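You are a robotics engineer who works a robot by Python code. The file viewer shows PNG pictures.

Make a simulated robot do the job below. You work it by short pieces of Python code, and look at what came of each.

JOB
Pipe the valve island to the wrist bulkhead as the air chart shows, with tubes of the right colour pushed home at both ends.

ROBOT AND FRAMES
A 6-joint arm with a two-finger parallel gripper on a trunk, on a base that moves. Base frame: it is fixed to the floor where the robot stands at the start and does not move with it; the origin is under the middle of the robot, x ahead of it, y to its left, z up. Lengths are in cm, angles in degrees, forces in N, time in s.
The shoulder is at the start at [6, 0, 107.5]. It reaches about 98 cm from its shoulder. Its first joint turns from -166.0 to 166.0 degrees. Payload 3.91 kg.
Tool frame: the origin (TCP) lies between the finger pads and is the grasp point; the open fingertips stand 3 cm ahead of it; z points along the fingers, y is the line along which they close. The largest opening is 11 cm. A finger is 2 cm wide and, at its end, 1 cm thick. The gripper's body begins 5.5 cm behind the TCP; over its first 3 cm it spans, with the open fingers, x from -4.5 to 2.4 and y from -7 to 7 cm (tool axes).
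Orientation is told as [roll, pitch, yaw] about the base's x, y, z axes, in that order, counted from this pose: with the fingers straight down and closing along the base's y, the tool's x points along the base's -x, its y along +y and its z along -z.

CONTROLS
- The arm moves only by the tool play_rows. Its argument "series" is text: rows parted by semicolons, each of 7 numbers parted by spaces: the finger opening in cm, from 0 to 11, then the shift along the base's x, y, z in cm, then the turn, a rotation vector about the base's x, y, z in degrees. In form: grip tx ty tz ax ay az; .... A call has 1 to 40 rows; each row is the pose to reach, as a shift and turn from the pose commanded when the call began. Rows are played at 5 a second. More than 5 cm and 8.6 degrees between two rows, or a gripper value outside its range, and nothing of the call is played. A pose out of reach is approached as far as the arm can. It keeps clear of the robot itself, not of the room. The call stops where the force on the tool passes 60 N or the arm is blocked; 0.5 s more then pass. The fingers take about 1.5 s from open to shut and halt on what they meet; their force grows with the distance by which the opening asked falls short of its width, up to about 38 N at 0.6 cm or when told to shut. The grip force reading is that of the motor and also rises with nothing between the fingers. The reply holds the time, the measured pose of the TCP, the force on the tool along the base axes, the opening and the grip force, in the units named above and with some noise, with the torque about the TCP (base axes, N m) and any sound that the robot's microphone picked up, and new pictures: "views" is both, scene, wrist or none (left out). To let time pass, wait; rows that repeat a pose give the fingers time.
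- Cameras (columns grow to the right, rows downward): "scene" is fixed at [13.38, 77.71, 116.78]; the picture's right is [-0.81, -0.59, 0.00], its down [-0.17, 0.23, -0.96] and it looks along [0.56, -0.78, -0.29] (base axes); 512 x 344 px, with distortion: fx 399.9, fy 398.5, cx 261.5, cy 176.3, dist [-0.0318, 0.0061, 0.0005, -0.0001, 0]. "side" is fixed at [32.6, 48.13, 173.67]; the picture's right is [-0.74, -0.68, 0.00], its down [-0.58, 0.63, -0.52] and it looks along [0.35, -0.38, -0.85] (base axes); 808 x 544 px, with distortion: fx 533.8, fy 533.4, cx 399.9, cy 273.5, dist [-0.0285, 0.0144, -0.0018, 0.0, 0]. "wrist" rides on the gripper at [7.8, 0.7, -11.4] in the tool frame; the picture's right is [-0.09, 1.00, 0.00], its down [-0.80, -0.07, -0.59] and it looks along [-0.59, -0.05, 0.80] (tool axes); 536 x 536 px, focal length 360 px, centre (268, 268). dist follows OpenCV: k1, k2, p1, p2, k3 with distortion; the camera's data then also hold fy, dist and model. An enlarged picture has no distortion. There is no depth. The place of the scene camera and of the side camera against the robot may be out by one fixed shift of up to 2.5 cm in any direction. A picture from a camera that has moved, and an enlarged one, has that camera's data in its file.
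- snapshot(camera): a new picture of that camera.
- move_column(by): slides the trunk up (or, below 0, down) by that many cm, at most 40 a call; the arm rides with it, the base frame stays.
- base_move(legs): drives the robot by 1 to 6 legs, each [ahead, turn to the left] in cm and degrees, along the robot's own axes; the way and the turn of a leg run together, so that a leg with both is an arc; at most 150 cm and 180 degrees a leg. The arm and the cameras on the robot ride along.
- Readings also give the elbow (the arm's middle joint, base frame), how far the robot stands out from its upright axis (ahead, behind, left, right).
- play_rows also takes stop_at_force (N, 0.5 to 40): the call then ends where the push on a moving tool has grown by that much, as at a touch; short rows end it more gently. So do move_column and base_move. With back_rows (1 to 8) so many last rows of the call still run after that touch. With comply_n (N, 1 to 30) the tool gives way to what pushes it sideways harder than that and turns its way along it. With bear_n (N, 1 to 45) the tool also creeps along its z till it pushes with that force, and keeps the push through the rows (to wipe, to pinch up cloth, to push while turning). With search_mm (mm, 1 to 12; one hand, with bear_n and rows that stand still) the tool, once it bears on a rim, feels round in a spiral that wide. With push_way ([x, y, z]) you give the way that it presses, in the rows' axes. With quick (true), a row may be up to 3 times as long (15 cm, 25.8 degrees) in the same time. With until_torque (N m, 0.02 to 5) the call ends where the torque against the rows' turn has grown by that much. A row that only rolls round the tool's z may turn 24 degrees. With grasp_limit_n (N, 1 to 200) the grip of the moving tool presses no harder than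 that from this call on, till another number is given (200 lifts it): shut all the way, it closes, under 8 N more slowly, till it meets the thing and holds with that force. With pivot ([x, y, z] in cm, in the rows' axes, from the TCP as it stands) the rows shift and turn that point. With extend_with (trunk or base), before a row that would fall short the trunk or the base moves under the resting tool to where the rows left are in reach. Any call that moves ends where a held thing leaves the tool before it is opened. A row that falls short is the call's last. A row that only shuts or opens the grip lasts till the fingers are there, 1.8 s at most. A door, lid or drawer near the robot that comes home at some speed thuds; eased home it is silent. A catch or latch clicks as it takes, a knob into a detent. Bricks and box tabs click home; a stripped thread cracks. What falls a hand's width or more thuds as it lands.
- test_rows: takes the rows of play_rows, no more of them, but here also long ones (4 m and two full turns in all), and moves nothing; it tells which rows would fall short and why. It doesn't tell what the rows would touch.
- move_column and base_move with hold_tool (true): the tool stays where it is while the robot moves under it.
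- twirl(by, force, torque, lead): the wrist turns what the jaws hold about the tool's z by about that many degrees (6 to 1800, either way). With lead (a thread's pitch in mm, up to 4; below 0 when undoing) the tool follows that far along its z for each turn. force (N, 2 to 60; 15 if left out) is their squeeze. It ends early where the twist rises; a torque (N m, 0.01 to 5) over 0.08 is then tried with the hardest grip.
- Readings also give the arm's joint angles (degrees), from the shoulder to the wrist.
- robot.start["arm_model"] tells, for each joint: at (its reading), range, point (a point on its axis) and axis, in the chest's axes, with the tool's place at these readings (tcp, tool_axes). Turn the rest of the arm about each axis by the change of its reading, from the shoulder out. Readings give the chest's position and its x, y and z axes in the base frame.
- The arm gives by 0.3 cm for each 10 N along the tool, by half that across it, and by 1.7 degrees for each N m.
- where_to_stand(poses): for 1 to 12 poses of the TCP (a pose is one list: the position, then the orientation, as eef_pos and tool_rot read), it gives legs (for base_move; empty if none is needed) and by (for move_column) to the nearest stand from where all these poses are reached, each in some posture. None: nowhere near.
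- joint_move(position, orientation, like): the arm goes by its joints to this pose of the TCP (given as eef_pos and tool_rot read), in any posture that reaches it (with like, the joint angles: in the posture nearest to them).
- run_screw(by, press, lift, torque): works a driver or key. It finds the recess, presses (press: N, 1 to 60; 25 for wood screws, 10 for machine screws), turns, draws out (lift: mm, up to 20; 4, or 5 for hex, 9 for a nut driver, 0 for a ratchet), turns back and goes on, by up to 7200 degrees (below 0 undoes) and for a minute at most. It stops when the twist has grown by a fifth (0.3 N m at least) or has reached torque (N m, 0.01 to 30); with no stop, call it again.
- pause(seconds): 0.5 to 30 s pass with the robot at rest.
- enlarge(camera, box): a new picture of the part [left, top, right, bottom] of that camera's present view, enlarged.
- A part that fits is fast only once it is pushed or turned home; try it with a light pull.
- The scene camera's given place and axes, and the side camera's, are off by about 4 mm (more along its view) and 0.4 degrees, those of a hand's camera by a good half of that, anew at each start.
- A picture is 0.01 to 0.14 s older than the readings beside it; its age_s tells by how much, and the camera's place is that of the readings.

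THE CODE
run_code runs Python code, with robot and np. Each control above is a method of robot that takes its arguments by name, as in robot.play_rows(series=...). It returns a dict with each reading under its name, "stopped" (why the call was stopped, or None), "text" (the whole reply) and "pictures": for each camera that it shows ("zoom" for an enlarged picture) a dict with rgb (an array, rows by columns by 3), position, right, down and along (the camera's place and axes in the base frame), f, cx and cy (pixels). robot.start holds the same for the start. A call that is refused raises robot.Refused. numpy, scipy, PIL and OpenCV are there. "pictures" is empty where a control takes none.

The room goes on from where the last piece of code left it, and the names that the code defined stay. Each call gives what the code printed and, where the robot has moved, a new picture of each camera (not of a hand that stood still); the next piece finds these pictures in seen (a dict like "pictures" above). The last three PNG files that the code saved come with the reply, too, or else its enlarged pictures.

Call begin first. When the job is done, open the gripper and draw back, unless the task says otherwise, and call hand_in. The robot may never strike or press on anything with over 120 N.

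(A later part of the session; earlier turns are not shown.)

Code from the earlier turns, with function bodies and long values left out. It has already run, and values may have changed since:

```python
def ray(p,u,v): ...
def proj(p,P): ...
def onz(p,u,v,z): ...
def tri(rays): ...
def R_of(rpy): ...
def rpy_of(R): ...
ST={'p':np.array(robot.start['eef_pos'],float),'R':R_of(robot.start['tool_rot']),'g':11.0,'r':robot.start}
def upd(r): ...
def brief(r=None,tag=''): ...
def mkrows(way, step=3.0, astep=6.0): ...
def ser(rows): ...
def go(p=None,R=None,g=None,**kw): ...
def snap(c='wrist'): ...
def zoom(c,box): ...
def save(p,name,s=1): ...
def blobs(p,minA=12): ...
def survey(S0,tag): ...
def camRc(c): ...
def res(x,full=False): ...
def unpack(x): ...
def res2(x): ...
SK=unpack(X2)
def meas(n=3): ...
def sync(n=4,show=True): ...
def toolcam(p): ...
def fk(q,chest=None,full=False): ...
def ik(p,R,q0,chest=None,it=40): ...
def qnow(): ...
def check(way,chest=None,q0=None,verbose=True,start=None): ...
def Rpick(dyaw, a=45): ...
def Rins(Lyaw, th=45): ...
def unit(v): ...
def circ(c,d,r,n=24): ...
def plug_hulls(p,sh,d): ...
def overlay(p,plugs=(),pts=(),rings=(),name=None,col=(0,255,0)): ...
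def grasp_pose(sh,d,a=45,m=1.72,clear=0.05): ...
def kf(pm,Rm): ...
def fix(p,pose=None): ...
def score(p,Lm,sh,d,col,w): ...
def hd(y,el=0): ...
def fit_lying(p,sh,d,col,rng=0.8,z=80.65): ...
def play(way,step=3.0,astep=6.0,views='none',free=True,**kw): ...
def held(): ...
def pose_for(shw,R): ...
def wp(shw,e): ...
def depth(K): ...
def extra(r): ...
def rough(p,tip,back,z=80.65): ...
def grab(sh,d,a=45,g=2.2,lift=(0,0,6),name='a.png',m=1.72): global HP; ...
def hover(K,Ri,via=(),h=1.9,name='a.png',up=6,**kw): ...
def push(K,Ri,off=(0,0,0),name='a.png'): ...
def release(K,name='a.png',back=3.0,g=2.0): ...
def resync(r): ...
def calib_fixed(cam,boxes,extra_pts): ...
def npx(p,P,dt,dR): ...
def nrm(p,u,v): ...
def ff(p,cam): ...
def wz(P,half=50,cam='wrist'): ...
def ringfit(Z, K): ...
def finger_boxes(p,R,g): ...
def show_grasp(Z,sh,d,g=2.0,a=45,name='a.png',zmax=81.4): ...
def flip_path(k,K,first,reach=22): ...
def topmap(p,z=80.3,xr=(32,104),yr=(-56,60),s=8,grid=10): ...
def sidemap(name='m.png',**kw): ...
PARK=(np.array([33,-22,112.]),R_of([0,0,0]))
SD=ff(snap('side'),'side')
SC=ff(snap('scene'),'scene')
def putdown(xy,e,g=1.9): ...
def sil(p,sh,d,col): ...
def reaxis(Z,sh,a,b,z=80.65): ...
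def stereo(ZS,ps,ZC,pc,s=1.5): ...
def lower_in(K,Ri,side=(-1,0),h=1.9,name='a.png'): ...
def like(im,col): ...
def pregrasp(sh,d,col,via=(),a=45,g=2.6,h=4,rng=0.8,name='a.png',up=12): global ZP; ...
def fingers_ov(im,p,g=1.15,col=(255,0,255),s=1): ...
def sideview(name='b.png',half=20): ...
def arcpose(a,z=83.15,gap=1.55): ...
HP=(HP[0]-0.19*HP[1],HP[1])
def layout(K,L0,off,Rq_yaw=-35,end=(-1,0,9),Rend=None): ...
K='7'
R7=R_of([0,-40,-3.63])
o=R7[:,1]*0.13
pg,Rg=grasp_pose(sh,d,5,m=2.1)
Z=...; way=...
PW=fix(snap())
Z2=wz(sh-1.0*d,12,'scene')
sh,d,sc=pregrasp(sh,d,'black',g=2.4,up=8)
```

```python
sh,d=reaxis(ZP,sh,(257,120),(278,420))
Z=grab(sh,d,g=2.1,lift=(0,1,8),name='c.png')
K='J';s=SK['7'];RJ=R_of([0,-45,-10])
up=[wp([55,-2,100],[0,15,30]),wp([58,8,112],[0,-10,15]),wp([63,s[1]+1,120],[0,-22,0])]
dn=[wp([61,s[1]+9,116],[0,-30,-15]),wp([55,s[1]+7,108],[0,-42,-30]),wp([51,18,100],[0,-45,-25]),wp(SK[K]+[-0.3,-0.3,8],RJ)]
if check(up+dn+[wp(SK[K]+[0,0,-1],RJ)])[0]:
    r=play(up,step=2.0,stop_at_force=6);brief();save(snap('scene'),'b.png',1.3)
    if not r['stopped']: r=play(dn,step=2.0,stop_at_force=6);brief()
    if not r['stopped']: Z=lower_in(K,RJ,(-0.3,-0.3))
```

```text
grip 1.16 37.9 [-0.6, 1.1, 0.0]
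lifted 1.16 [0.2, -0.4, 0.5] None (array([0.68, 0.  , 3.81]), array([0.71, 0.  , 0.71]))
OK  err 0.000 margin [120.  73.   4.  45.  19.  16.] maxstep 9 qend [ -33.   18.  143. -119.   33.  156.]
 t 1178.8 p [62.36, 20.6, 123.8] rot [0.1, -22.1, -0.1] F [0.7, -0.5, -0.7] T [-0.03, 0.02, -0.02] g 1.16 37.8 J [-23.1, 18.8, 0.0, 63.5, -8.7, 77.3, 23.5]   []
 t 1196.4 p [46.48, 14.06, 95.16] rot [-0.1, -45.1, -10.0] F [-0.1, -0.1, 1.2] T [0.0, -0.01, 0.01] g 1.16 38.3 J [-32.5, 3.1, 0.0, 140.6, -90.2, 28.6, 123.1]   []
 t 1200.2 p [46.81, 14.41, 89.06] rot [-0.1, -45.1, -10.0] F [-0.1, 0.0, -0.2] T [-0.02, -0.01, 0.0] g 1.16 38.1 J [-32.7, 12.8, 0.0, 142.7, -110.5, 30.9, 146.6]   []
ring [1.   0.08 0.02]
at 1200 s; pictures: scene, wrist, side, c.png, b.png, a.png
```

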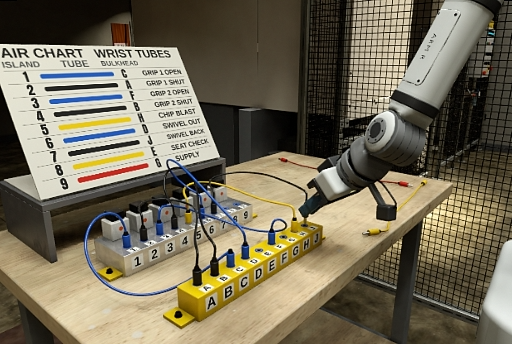

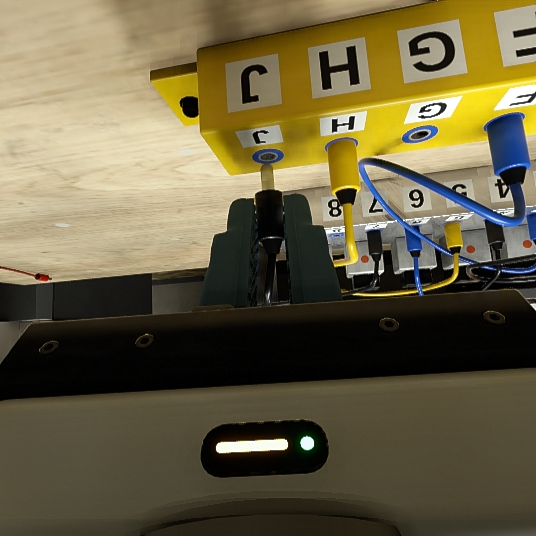

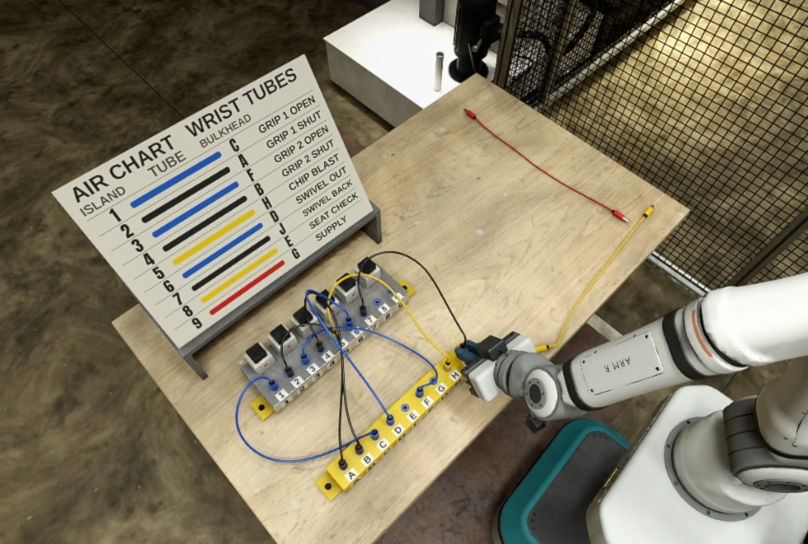

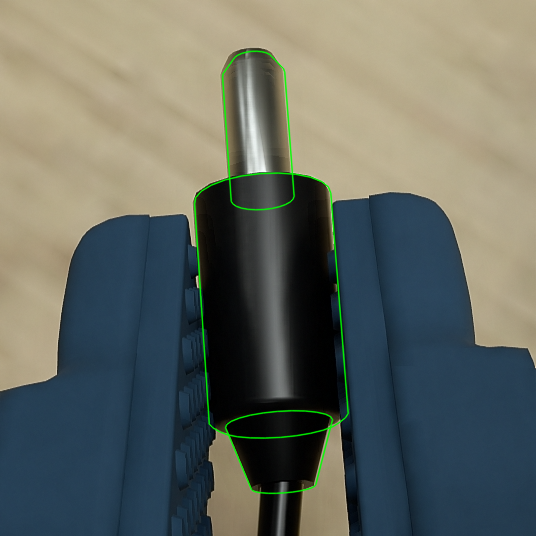

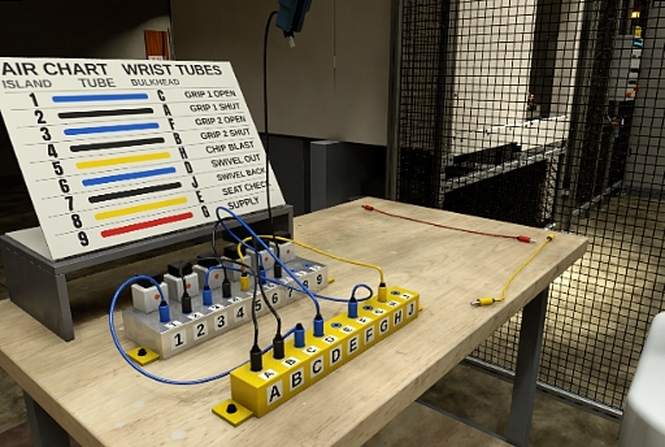

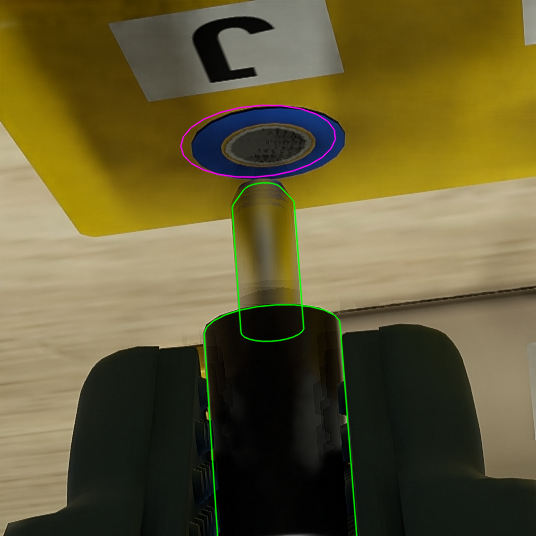

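```python
o=RJ[:,1]*0.08
go(pose_for(SK[K]+o+[0,0,1.9],RJ),free=False)
if push(K,RJ,off=o):
    release(K,'b.png')
    way=[([40,2,110],R_of([0,0,0]),None),(*PARK,None)]
    if check(way)[0]: play(way)
    ZS=wz([61,16,88],65,'side');save(ZS,'a.png')
    ZC=wz([60,16,88],45,'scene');save(ZC,'c.png',1.5)
```

```text
0.80 [0.09 0.1  0.96] [2.5, 0.6, 3.7] None []
 0.20 [0.05 0.21 0.53] [0.1, -0.5, 8.7] None []
 -0.30 [0.11 0.05 0.13] [2.4, 1.1, 9.4] None ['heard: snap']
 -0.70 [ 0.09  0.09 -0.15] [2.9, 0.6, 19.8] None []
 -1.00 [ 0.1   0.08 -0.15] [0.6, -1.0, 27.7] None []
 0.13 [0.08 0.01 0.05] [2.7, 1.6, -1.7] None []
 -0.85 [-0.02  0.11 -0.02] [0.2, -1.4, 23.7] None []
 -0.20 [-0.01  0.11 -0.02] [1.0, -1.2, 6.4] None []
snap True moved in pull 0.20
 t 1217.8 p [43.17, 14.9, 102.44] rot [-0.1, -44.9, -10.0] F [-0.6, 0.1, 0.1] T [-0.02, 0.02, 0.0] g 1.94 0.1 J [-37.5, -8.4, 0.0, 138.0, -65.0, 35.1, 98.0]   []
OK  err 0.000 margin [125.  70.   9.  99.  39.  74.] maxstep 13 qend [ 39.  -8. 112.  -0.  76. -39.]
at 1222 s; pictures: scene, wrist, side, b.png, a.png, c.png
```

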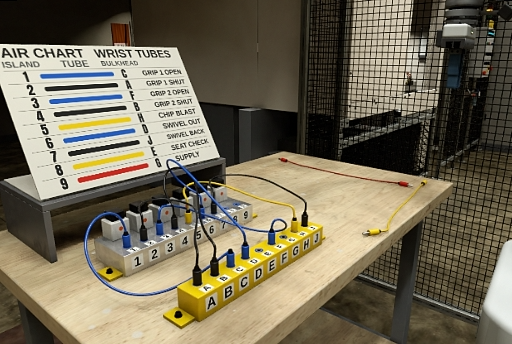

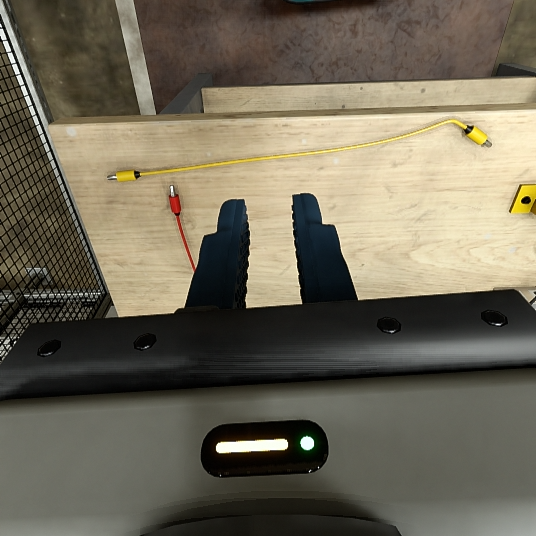

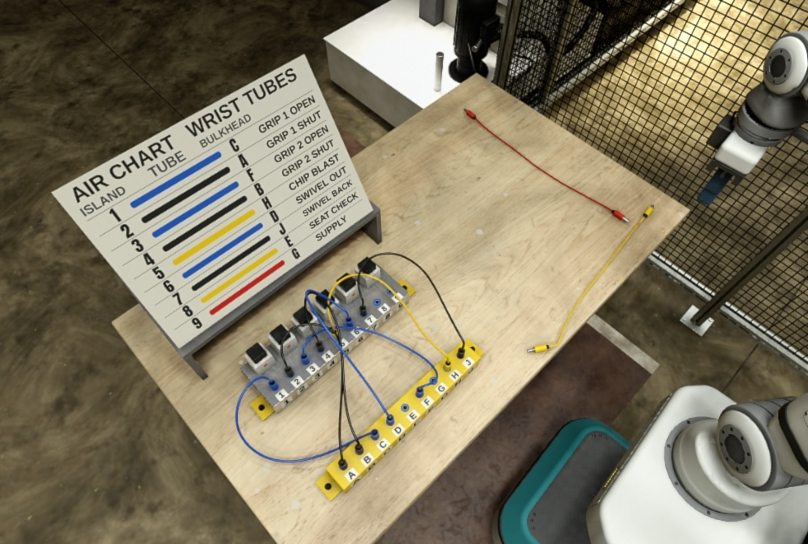

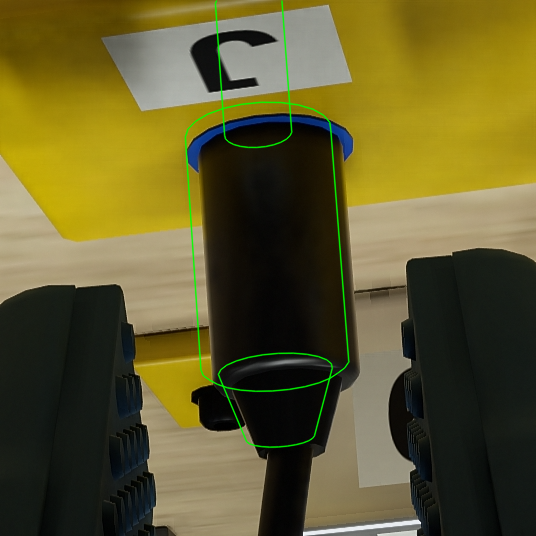

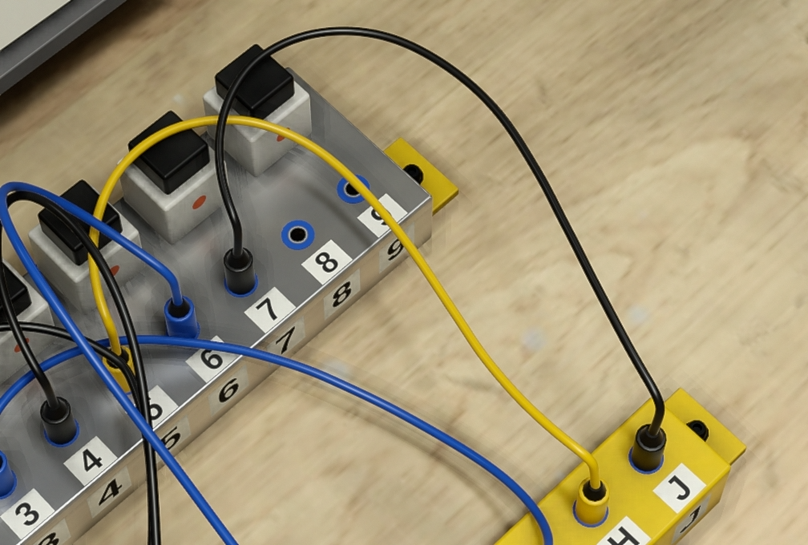

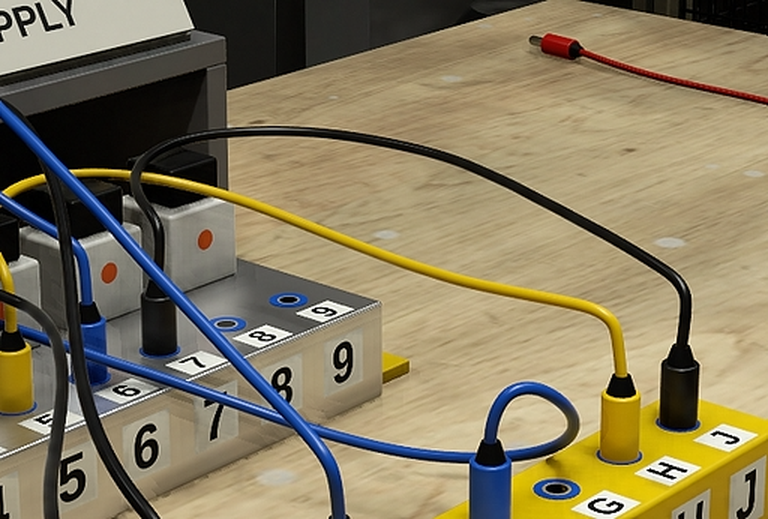

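```python
PW=fix(snap());sh,d=rough(PW,(107,178),(140,174));print(sh,d)
Z2=wz(sh-1.0*d,12,'scene')
sh,d,sc=pregrasp(sh,d,'yellow',g=2.4,via=[([38,-30,102],R_of([0,15,45]),2.4)],up=9,a=50)
overlay(Z2,[(sh,d)],name='b.png')
```

```text
[ 40.8  -41.48  80.65] [ 0.03 -1.    0.  ]
OK  err 0.000 margin [125.  76.  20.  58.  39.  98.] maxstep 7 qend [  33.   32.  127. -106.   41.  -26.]
fit [ 40.78 -41.39  80.65] [ 0.03 -1.    0.  ] score 0.69 moved [-0.01  0.09  0.  ]
at 1226 s; pictures: scene, wrist, side, a.png, b.png
```

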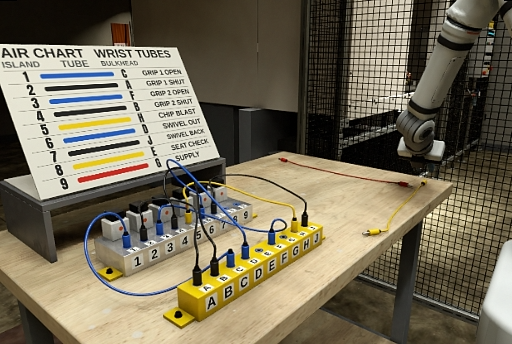

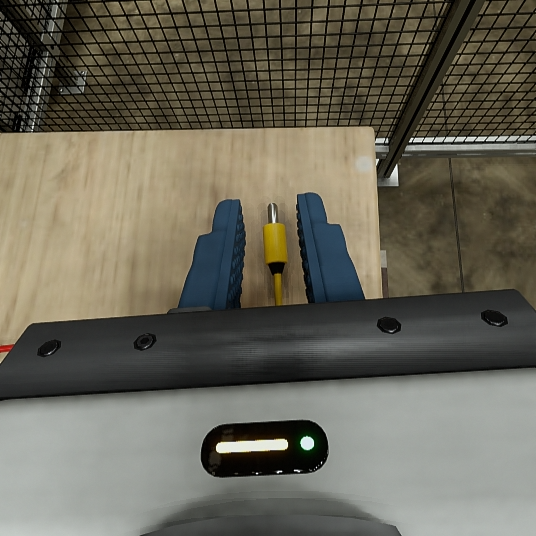

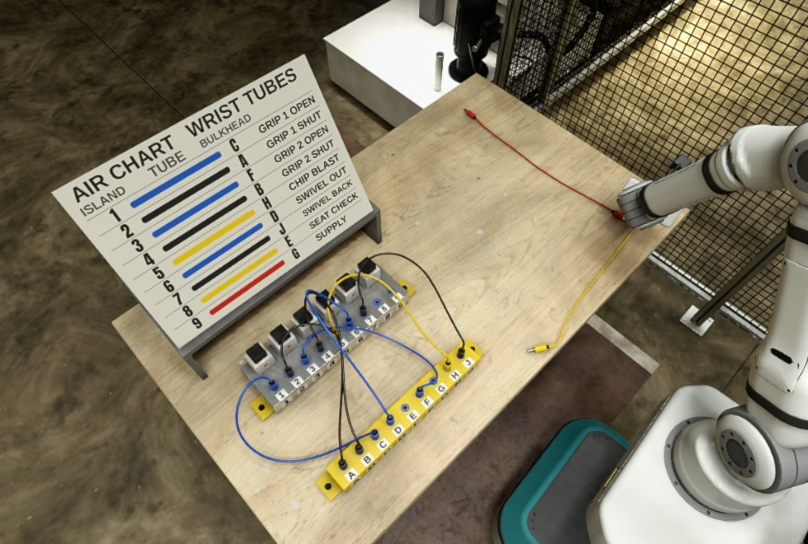

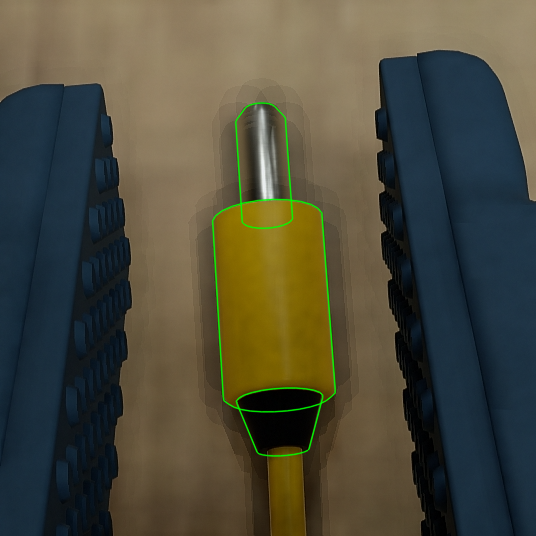

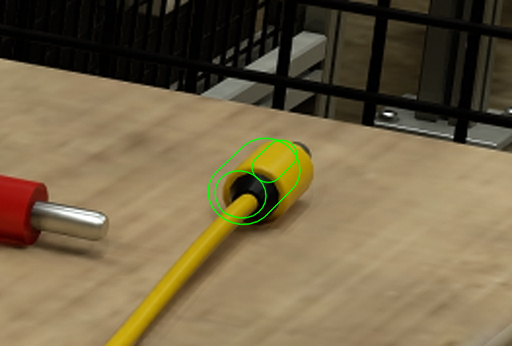

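```python
Z=grab(sh,d,a=50,g=2.2,lift=(1.5,0.5,8),m=1.7)
Rq=R_of([0,-40,-35])
way=[wp([46,-33,102],[0,20,80]),wp([49,-19,116],[0,0,50]),wp([50,-13,122],[0,-20,0]),wp([48,-12,120.5],Rq)]
if check(way)[0]: play(way,step=1.5);robot.pause(seconds=4);brief()
```

```text
grip 1.07 38.1 [-0.8, -0.4, 0.9]
lifted 1.07 [0.3, 0.1, -0.6] None (array([0.59, 0.  , 3.93]), array([0.64, 0.  , 0.77]))
OK  err 0.000 margin [132.  68.  22.  73.  24.  71.] maxstep 11 qend [  6. -16. 108. -23.  54.  37.]
 t 1241.9 p [46.32, -10.9, 123.99] rot [-0.2, -40.0, -34.8] F [-1.1, 0.0, 0.4] T [0.01, 0.06, -0.03] g 1.07 38.1 J [6.3, -16.1, 0.0, 107.8, -22.4, 54.2, 36.1]   []
at 1246 s; pictures: scene, wrist, side, a.png
```

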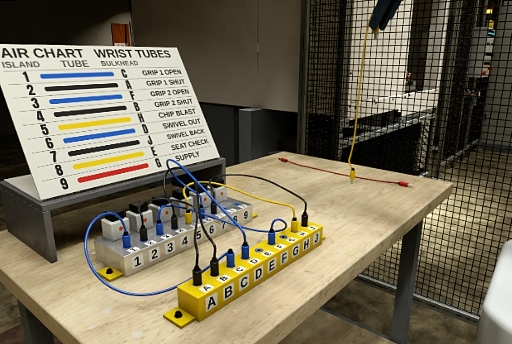

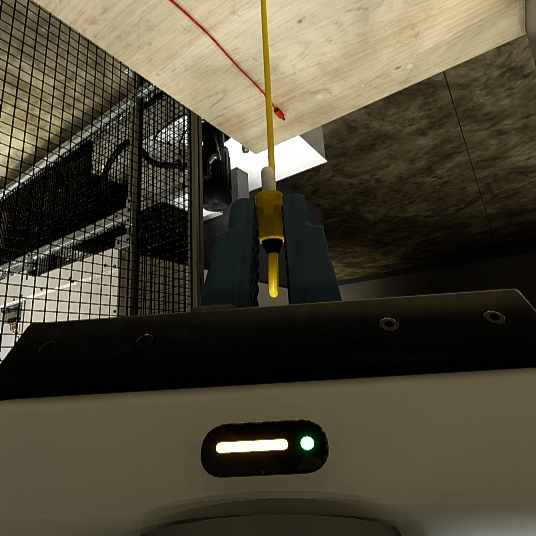

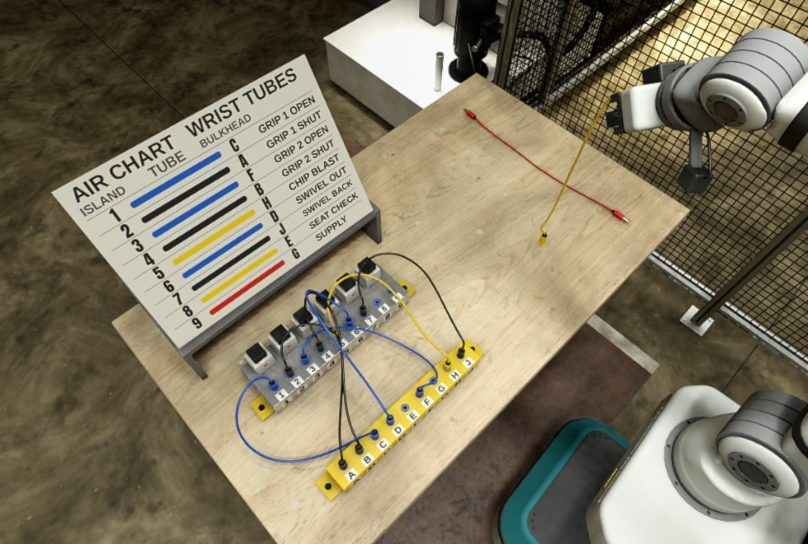

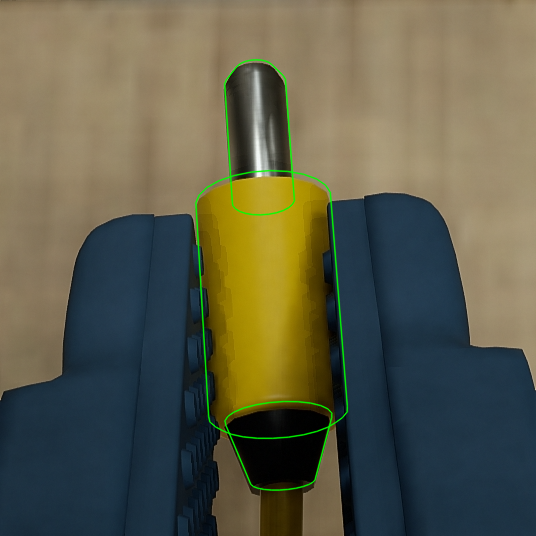

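```python
def repitch(deg,ax=0.0,c=1.7):
    global HP
    s,dv=HP;g=s-c*dv;a=np.arctan2(dv[0],dv[2])+np.radians(deg);d2=np.array([np.sin(a),0,np.cos(a)]);HP=(g+(c+ax)*d2,d2)
    return np.degrees(a)
th=repitch(2,-0.04);Z=wz(held()[0]-0.7*held()[1],55);overlay(Z,[held()],name='c.png')
hp=tri([ray(SC,352.5,175),ray(SD,543,239)]);off=hp[0]-held()[0];print(hp,off,th)
assert abs(off[0])<7 and -9<off[1]<1 and -40<off[2]<-30
K='8';R8=R_of([0,-th,-3.63])
layout(K,(50,-16.5),off,end=(-0.5,-1,10),Rend=R8)
go(pose_for(SK[K]+[0,0.3,8],R8),step=0.7,stop_at_force=4)
Z=lower_in(K,R8,(0,0.3))
```

```text
(array([ 51.8 , -14.46,  87.03]), [0.02500278092545386, 0.02500278092545657]) [  3.84  -2.48 -33.52] 41.99998133240282
OK  err 0.000 margin [154.  65.  30. 140.  61. 136.] maxstep 3 qend [ 10. -19. 117. -24.  45.  36.]
OK  err 0.000 margin [143.  65.  30.  64.  70.  53.] maxstep 8 qend [ -21.   30.  113. -100.   16.  119.]
 t 1256.2 p [64.63, 15.49, 97.12] rot [0.0, -42.1, -3.4] F [-0.3, 0.3, 0.6] T [-0.02, 0.03, -0.03] g 1.04 38.1 J [-20.0, 20.0, 0.0, 110.9, -59.6, 18.1, 76.2]   []
 t 1261.8 p [65.15, 16.42, 89.2] rot [0.0, -42.1, -3.5] F [-0.3, 0.4, -0.3] T [0.02, 0.0, -0.02] g 1.04 37.9 J [-20.8, 28.4, 0.0, 112.7, -92.1, 16.1, 110.7]   []
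ring [ 1.    0.04 -0.12]
at 1262 s; pictures: scene, wrist, side, c.png, a.png
```

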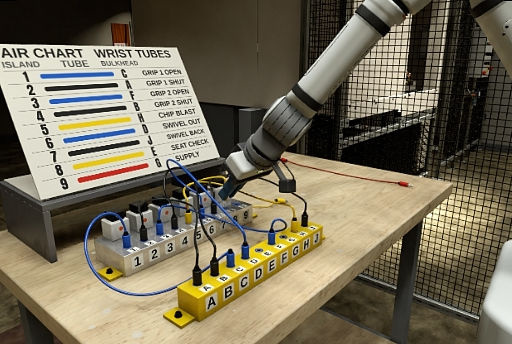

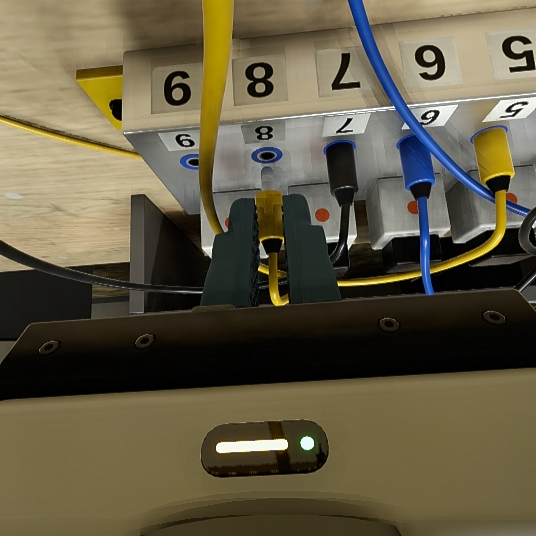

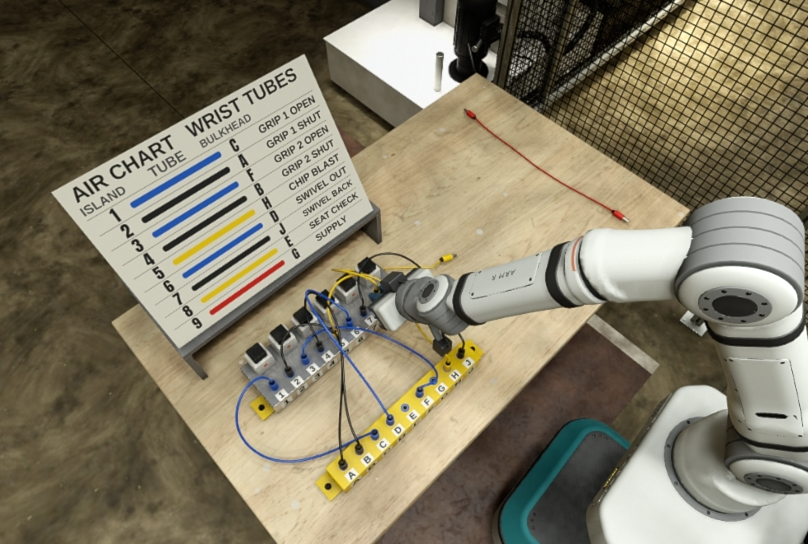

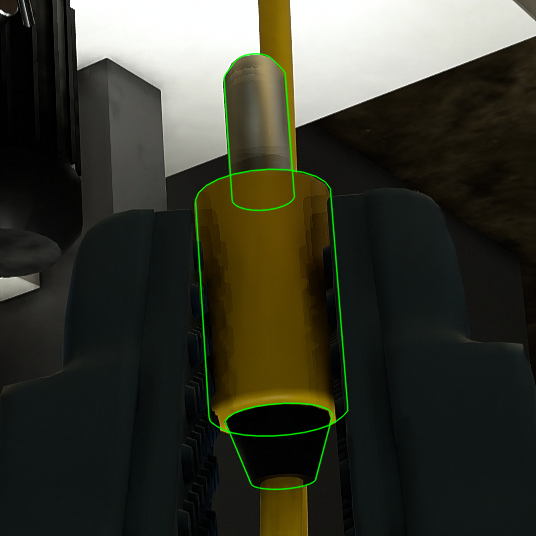

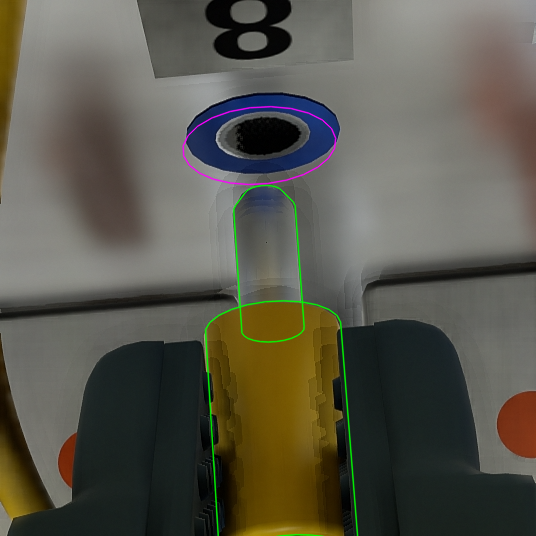

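```python
print(depth(K),held()[0]-SK[K])
o=R8[:,1]*0.03+np.array([-0.05,0,0])
if push(K,R8,off=o):
    release(K,'b.png')
    way=[([58,0,108],R_of([0,0,0]),6),([63,-4,102],R_of([0,0,0]),11)]
    if check(way)[0]: play(way)
```

```text
[0.09 0.05 1.92] [0.01 0.01 1.9 ]
 0.80 [0.02 0.09 1.05] [0.9, 1.5, 2.3] None []
 0.20 [0.05 0.04 0.6 ] [-1.0, -0.1, 6.8] None []
 -0.30 [-0.06  0.07  0.24] [-2.7, 1.0, 12.7] None []
 -0.70 [-0.06  0.05 -0.04] [-0.8, 0.0, 13.1] None ['heard: snap']
 -1.00 [-0.06  0.04 -0.05] [0.1, 0.5, 18.8] None []
 0.23 [-0.08  0.05 -0.05] [2.2, 1.6, -5.1] None []
 -0.75 [-0.07  0.05 -0.04] [-0.6, 1.1, 11.1] None []
 -0.10 [-0.06  0.05 -0.04] [-0.8, 0.5, -0.1] None []
snap True moved in pull 0.00
 t 1278.8 p [61.61, 16.55, 102.88] rot [-0.1, -42.2, -3.5] F [0.0, 0.0, 0.2] T [0.0, -0.01, 0.03] g 1.99 0.1 J [-22.6, 12.8, 0.0, 111.1, -46.8, 24.1, 64.2]   []
OK  err 0.000 margin [141.  92.  36. 117.  40. 108.] maxstep 14 qend [ 4. 26. 84. -0. 70. -4.]
at 1281 s; pictures: scene, wrist, side, a.png, b.png
```

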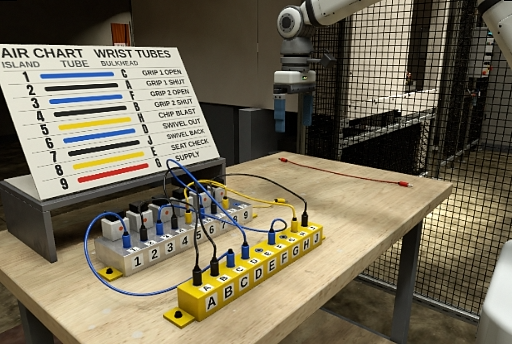

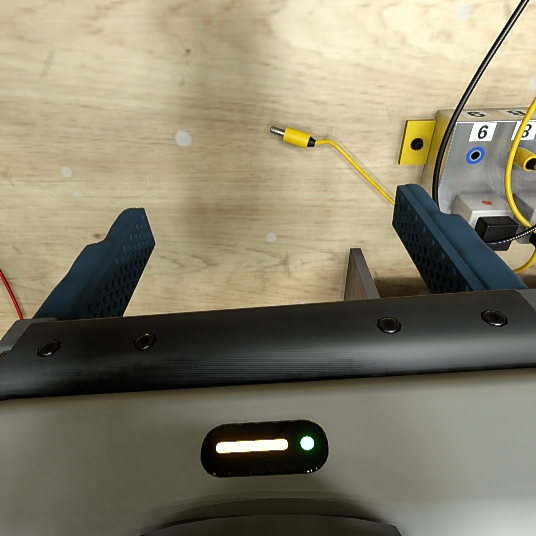

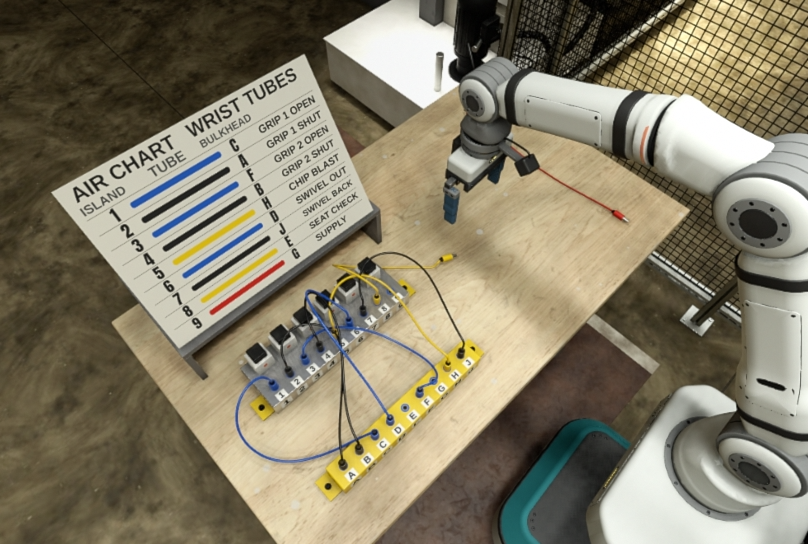

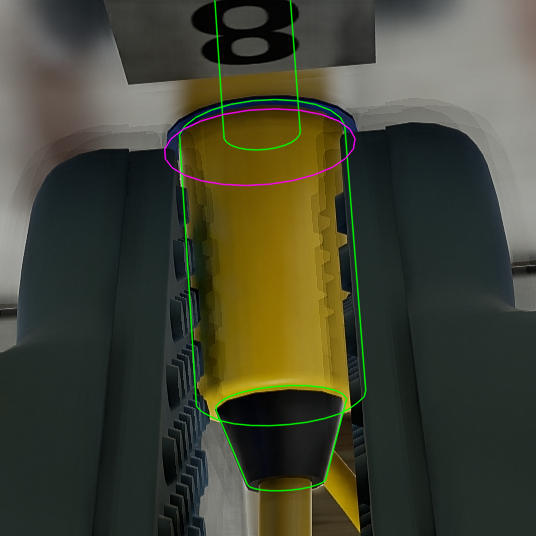

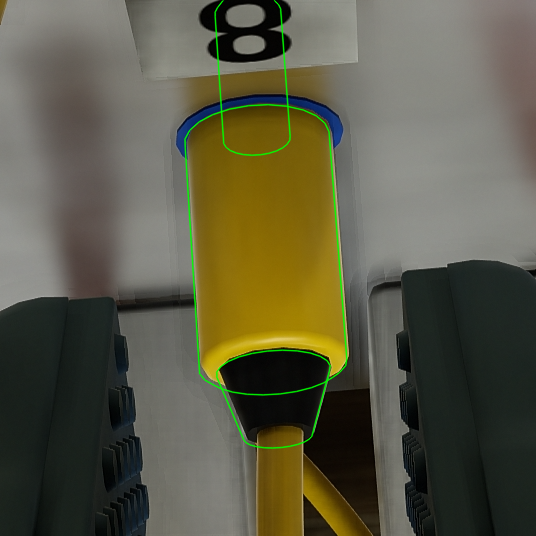

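```python
save(wz([70,12,86],45,'side'),'a.png')
save(wz([68,12,86],32,'scene'),'b.png',1.5)
go([72,6,104],R_of([0,0,0]),11)
save(zoom('wrist',[150,60,450,320]),'c.png',1.4)
```

```text
at 1283 s; pictures: scene, wrist, side, a.png, b.png, c.png
```

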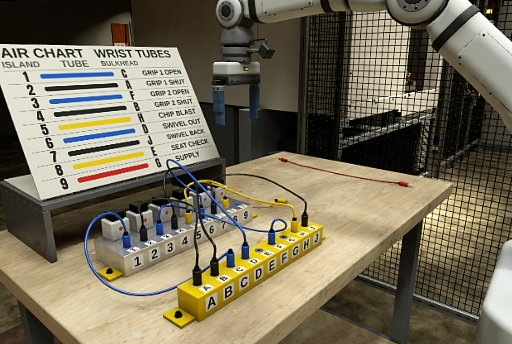

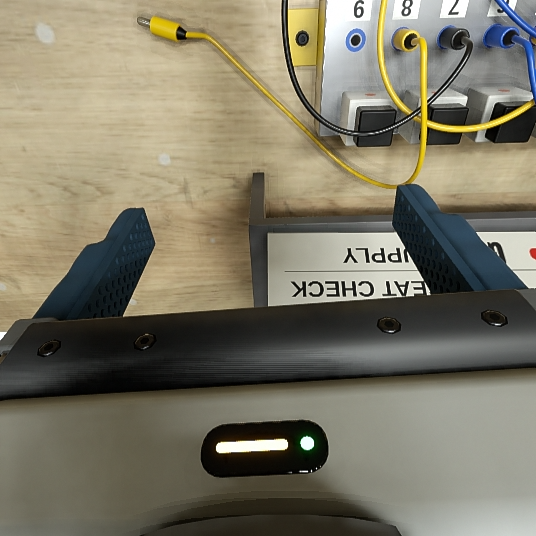

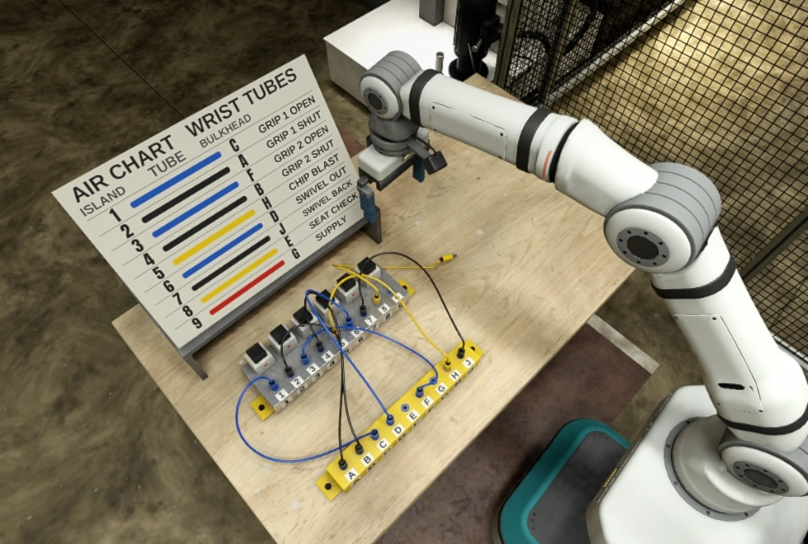

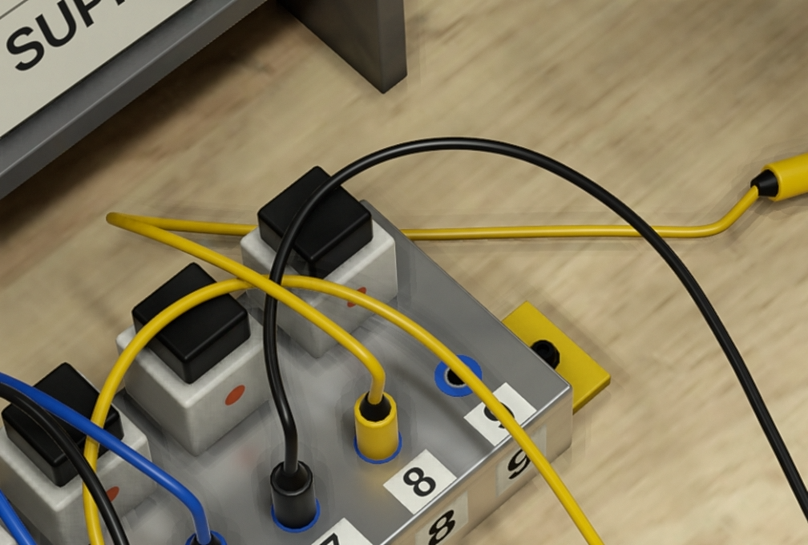

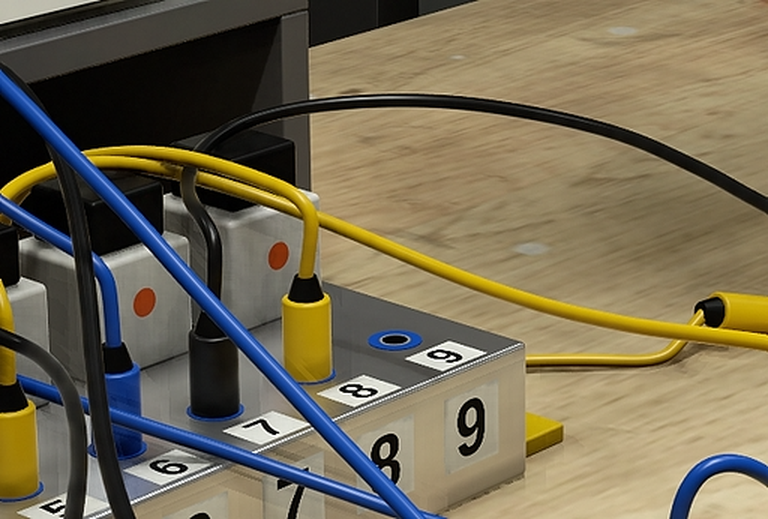

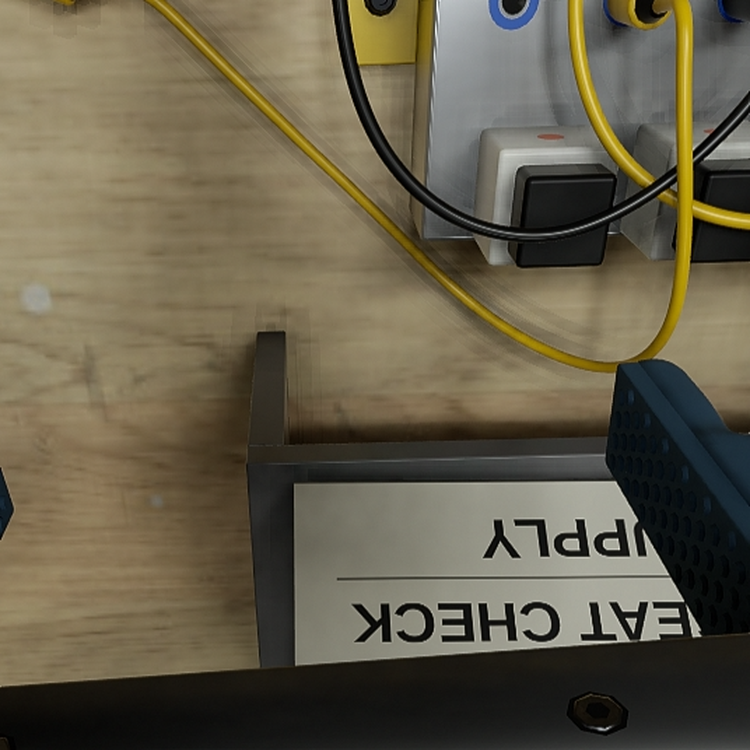

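```python
PW=fix(snap());sh,d=rough(PW,(137,20),(187,35));print(sh,d)
go([66,-3,98],R_of([0,5,0]),11)
Z=wz(sh-0.7*d,45);sh,d,sc=fit_lying(Z,sh,d,'yellow');print(sh,d,sc);overlay(Z,[(sh,d)],name='b.png')
pg,Rg=grasp_pose(sh,d,5,m=2.0)
way=[(pg+[0,0,10],Rg,2.6),(pg+[0,0,3],Rg,2.6)]
if sc>0.5 and check(way)[0]:
    play(way);Z=grab(sh,d,a=5,g=2.6,lift=(0,0,3),m=2.0)
    e0=rpy_of(ST['R']);e=[0,5,62]
    way=[wp([67,-3,98],e0),wp([65,-4,110],[0,0,65])]
    way2=[wp([58,-10,102],e),wp([53,-15,88],e),wp([52,-16,82.2],e)]
    if check(way+way2)[0]:
        r=play(way,step=1.0,stop_at_force=4);brief();save(snap('scene'),'c.png',1.3)
        if not r['stopped']:
            r=play(way2,step=1.5,stop_at_force=4);brief()
            if not r['stopped']:
                pl=putdown([52,-16],e,g=2.6);print(pl)
                go([54,-14,100],R_of([0,5,0]),11)
```

```text
[64.77 -2.51 80.65] [-0.34 -0.94  0.  ]
[64.59 -2.76 80.65] [-0.37 -0.93  0.  ] 0.7225507497787476
OK  err 0.000 margin [161.  79.  58. 158.  41. 107.] maxstep 4 qend [ -0.  39.  89.  -6.  54. -65.]
grip 1.14 37.8 [0.4, -0.1, 0.6]
lifted 1.14 [-0.2, 0.8, -0.4] None (array([1.09, 0.  , 2.56]), array([1.  , 0.  , 0.09]))
Traceback (most recent call last):
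  File "code108", line 12, in <module>
    if check(way+way2)[0]:
       ~~~~~^^^^^^^^^^
  File "code12", line 27, in check
    rows=mkrows(way,2.0,4.0)
  File "code4", line 19, in mkrows
    rv=Rot.from_matrix(R@Ra.T).as_rotvec()
       ~~~~~~~~~~~~~~~^^^^^^^^
ValueError: Expected `matrix` to have shape (3, 3) or (N, 3, 3), got (3,)
at 1293 s; pictures: scene, wrist, side, b.png, a.png
```

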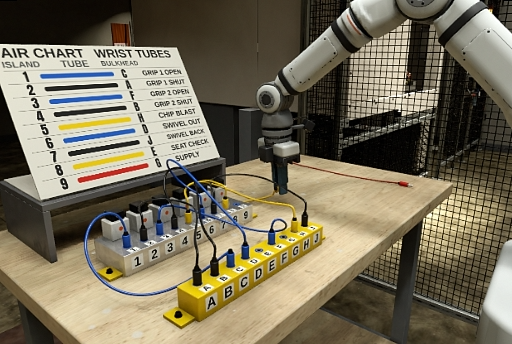

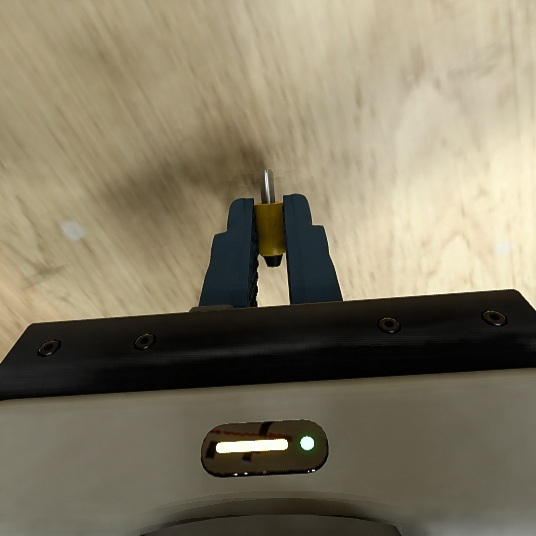

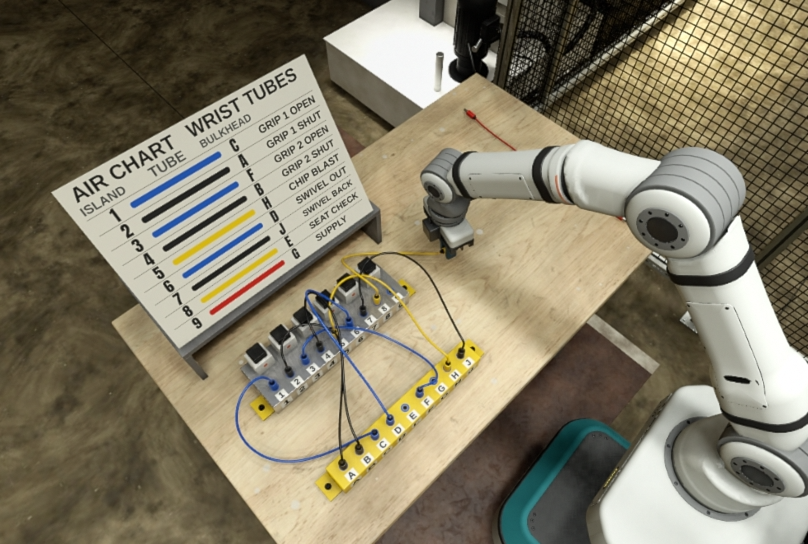

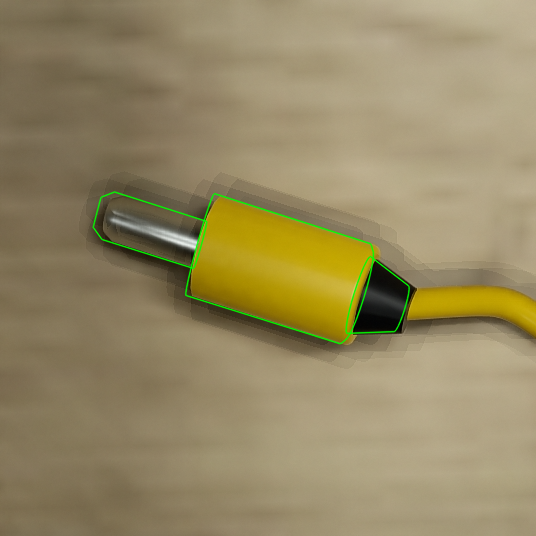

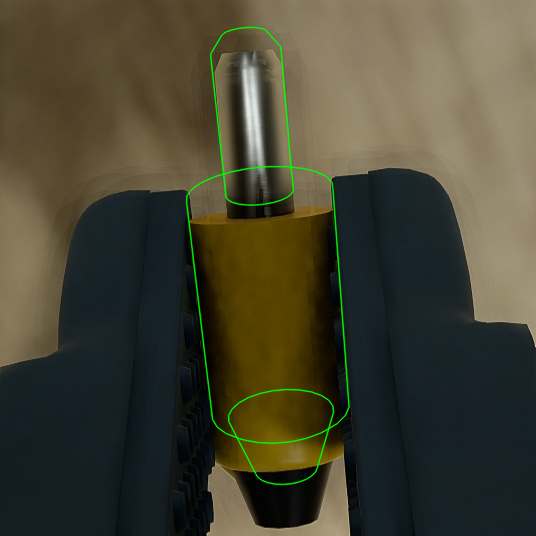

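```python
th=repitch(-17,-0.15,c=0.3);print(th)
Z=wz(held()[0]-0.7*held()[1],55);overlay(Z,[held()],name='a.png')
e0=list(rpy_of(ST['R']));e=[0,90-th,62]
way=[wp([67,-3,98],e0),wp([65,-4,110],[0,0,65])]
way2=[wp([58,-10,102],[0,10,62]),wp([53,-15,88],e),wp([52,-16,82.6],e)]
if check(way+way2)[0]:
    r=play(way,step=1.0,stop_at_force=4);brief();save(snap('scene'),'c.png',1.3)
    if not r['stopped']:
        r=play(way2,step=1.5,stop_at_force=4);brief()
        save(wz(held()[0],14,'scene'),'b.png')
```

```text
67.98335941371309
OK  err 0.000 margin [155.  79.  39. 137.  28. 104.] maxstep 4 qend [  9.  32. 108. -27.  51. -51.]
 t 1304.1 p [65.41, -3.13, 112.48] rot [0.0, -0.1, 65.2] F [-0.6, -0.1, 0.7] T [0.01, 0.02, -0.02] g 1.14 38.2 J [3.0, 28.3, 0.0, 64.2, 0.0, 87.5, -68.2]   []
 t 1317.8 p [52.8, -14.37, 84.65] rot [0.3, 22.1, 62.2] F [-0.1, -0.6, 0.3] T [0.0, 0.04, 0.04] g 1.14 38.2 J [8.6, 31.7, 0.0, 108.1, -27.1, 51.2, -51.6]   []
at 1318 s; pictures: scene, wrist, side, a.png, c.png, b.png
```

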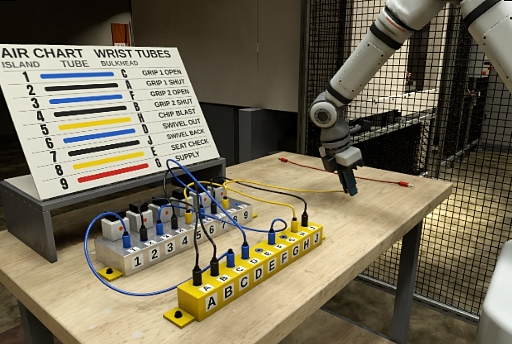

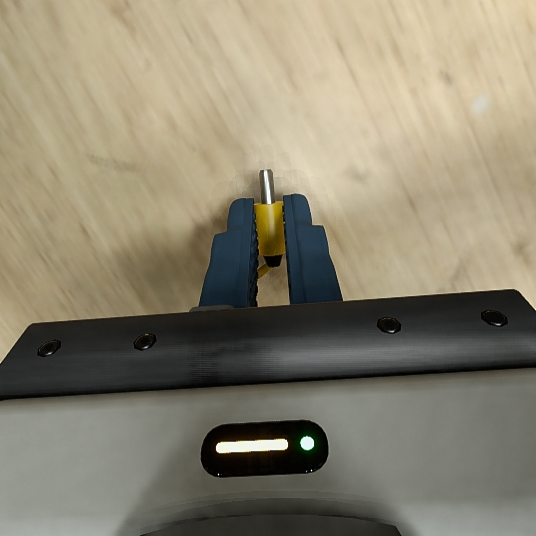

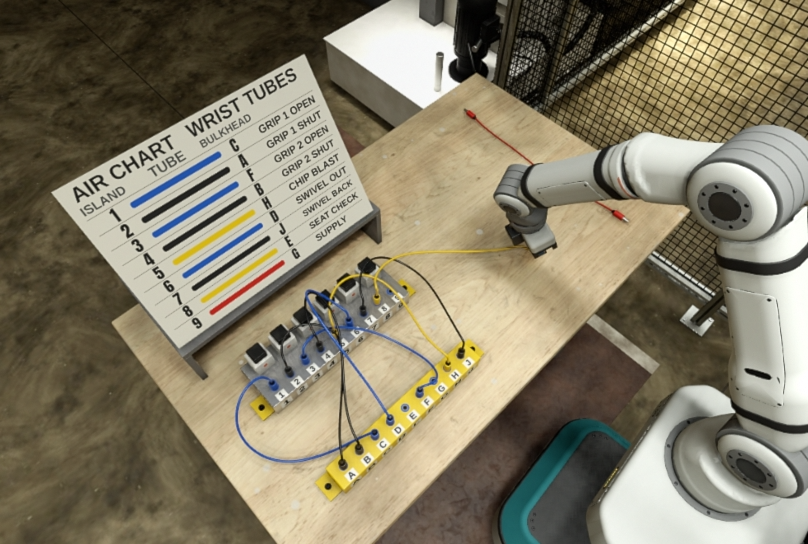

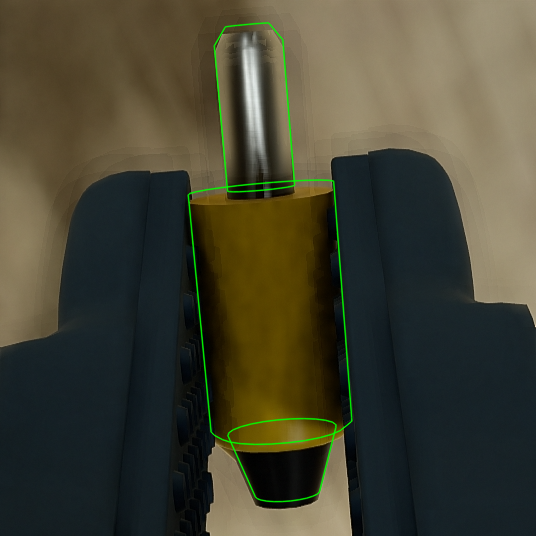

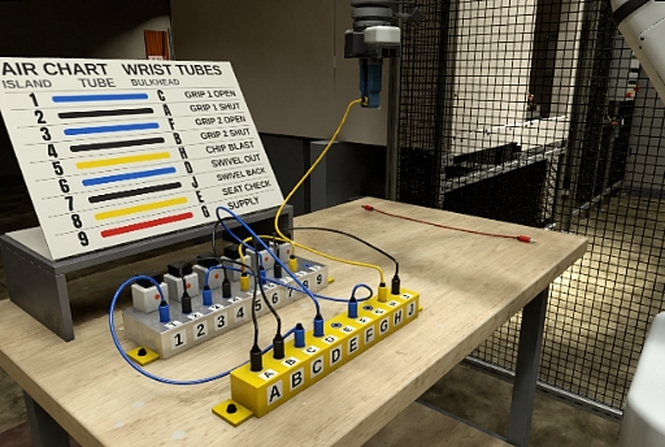

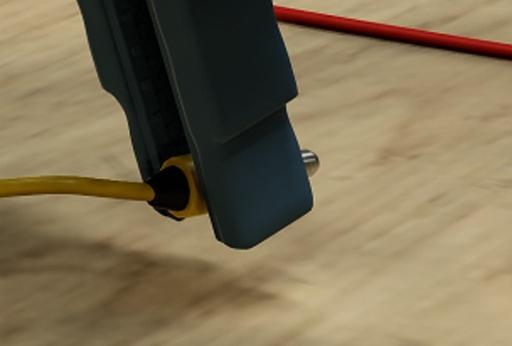

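```python
import inspect
pl=putdown([52,-16],[0,22,62],g=2.6)
print(pl)
go([54,-14,100],R_of([0,5,0]),11)
print(brief() if False else '')
```

```text
down [ 52.01 -16.    81.13] [-0.5, -0.6, 0.8]
(array([ 52.01, -16.  ,  80.65]), array([-0.47, -0.88, -0.  ]))
at 1326 s; pictures: scene, wrist, side
```

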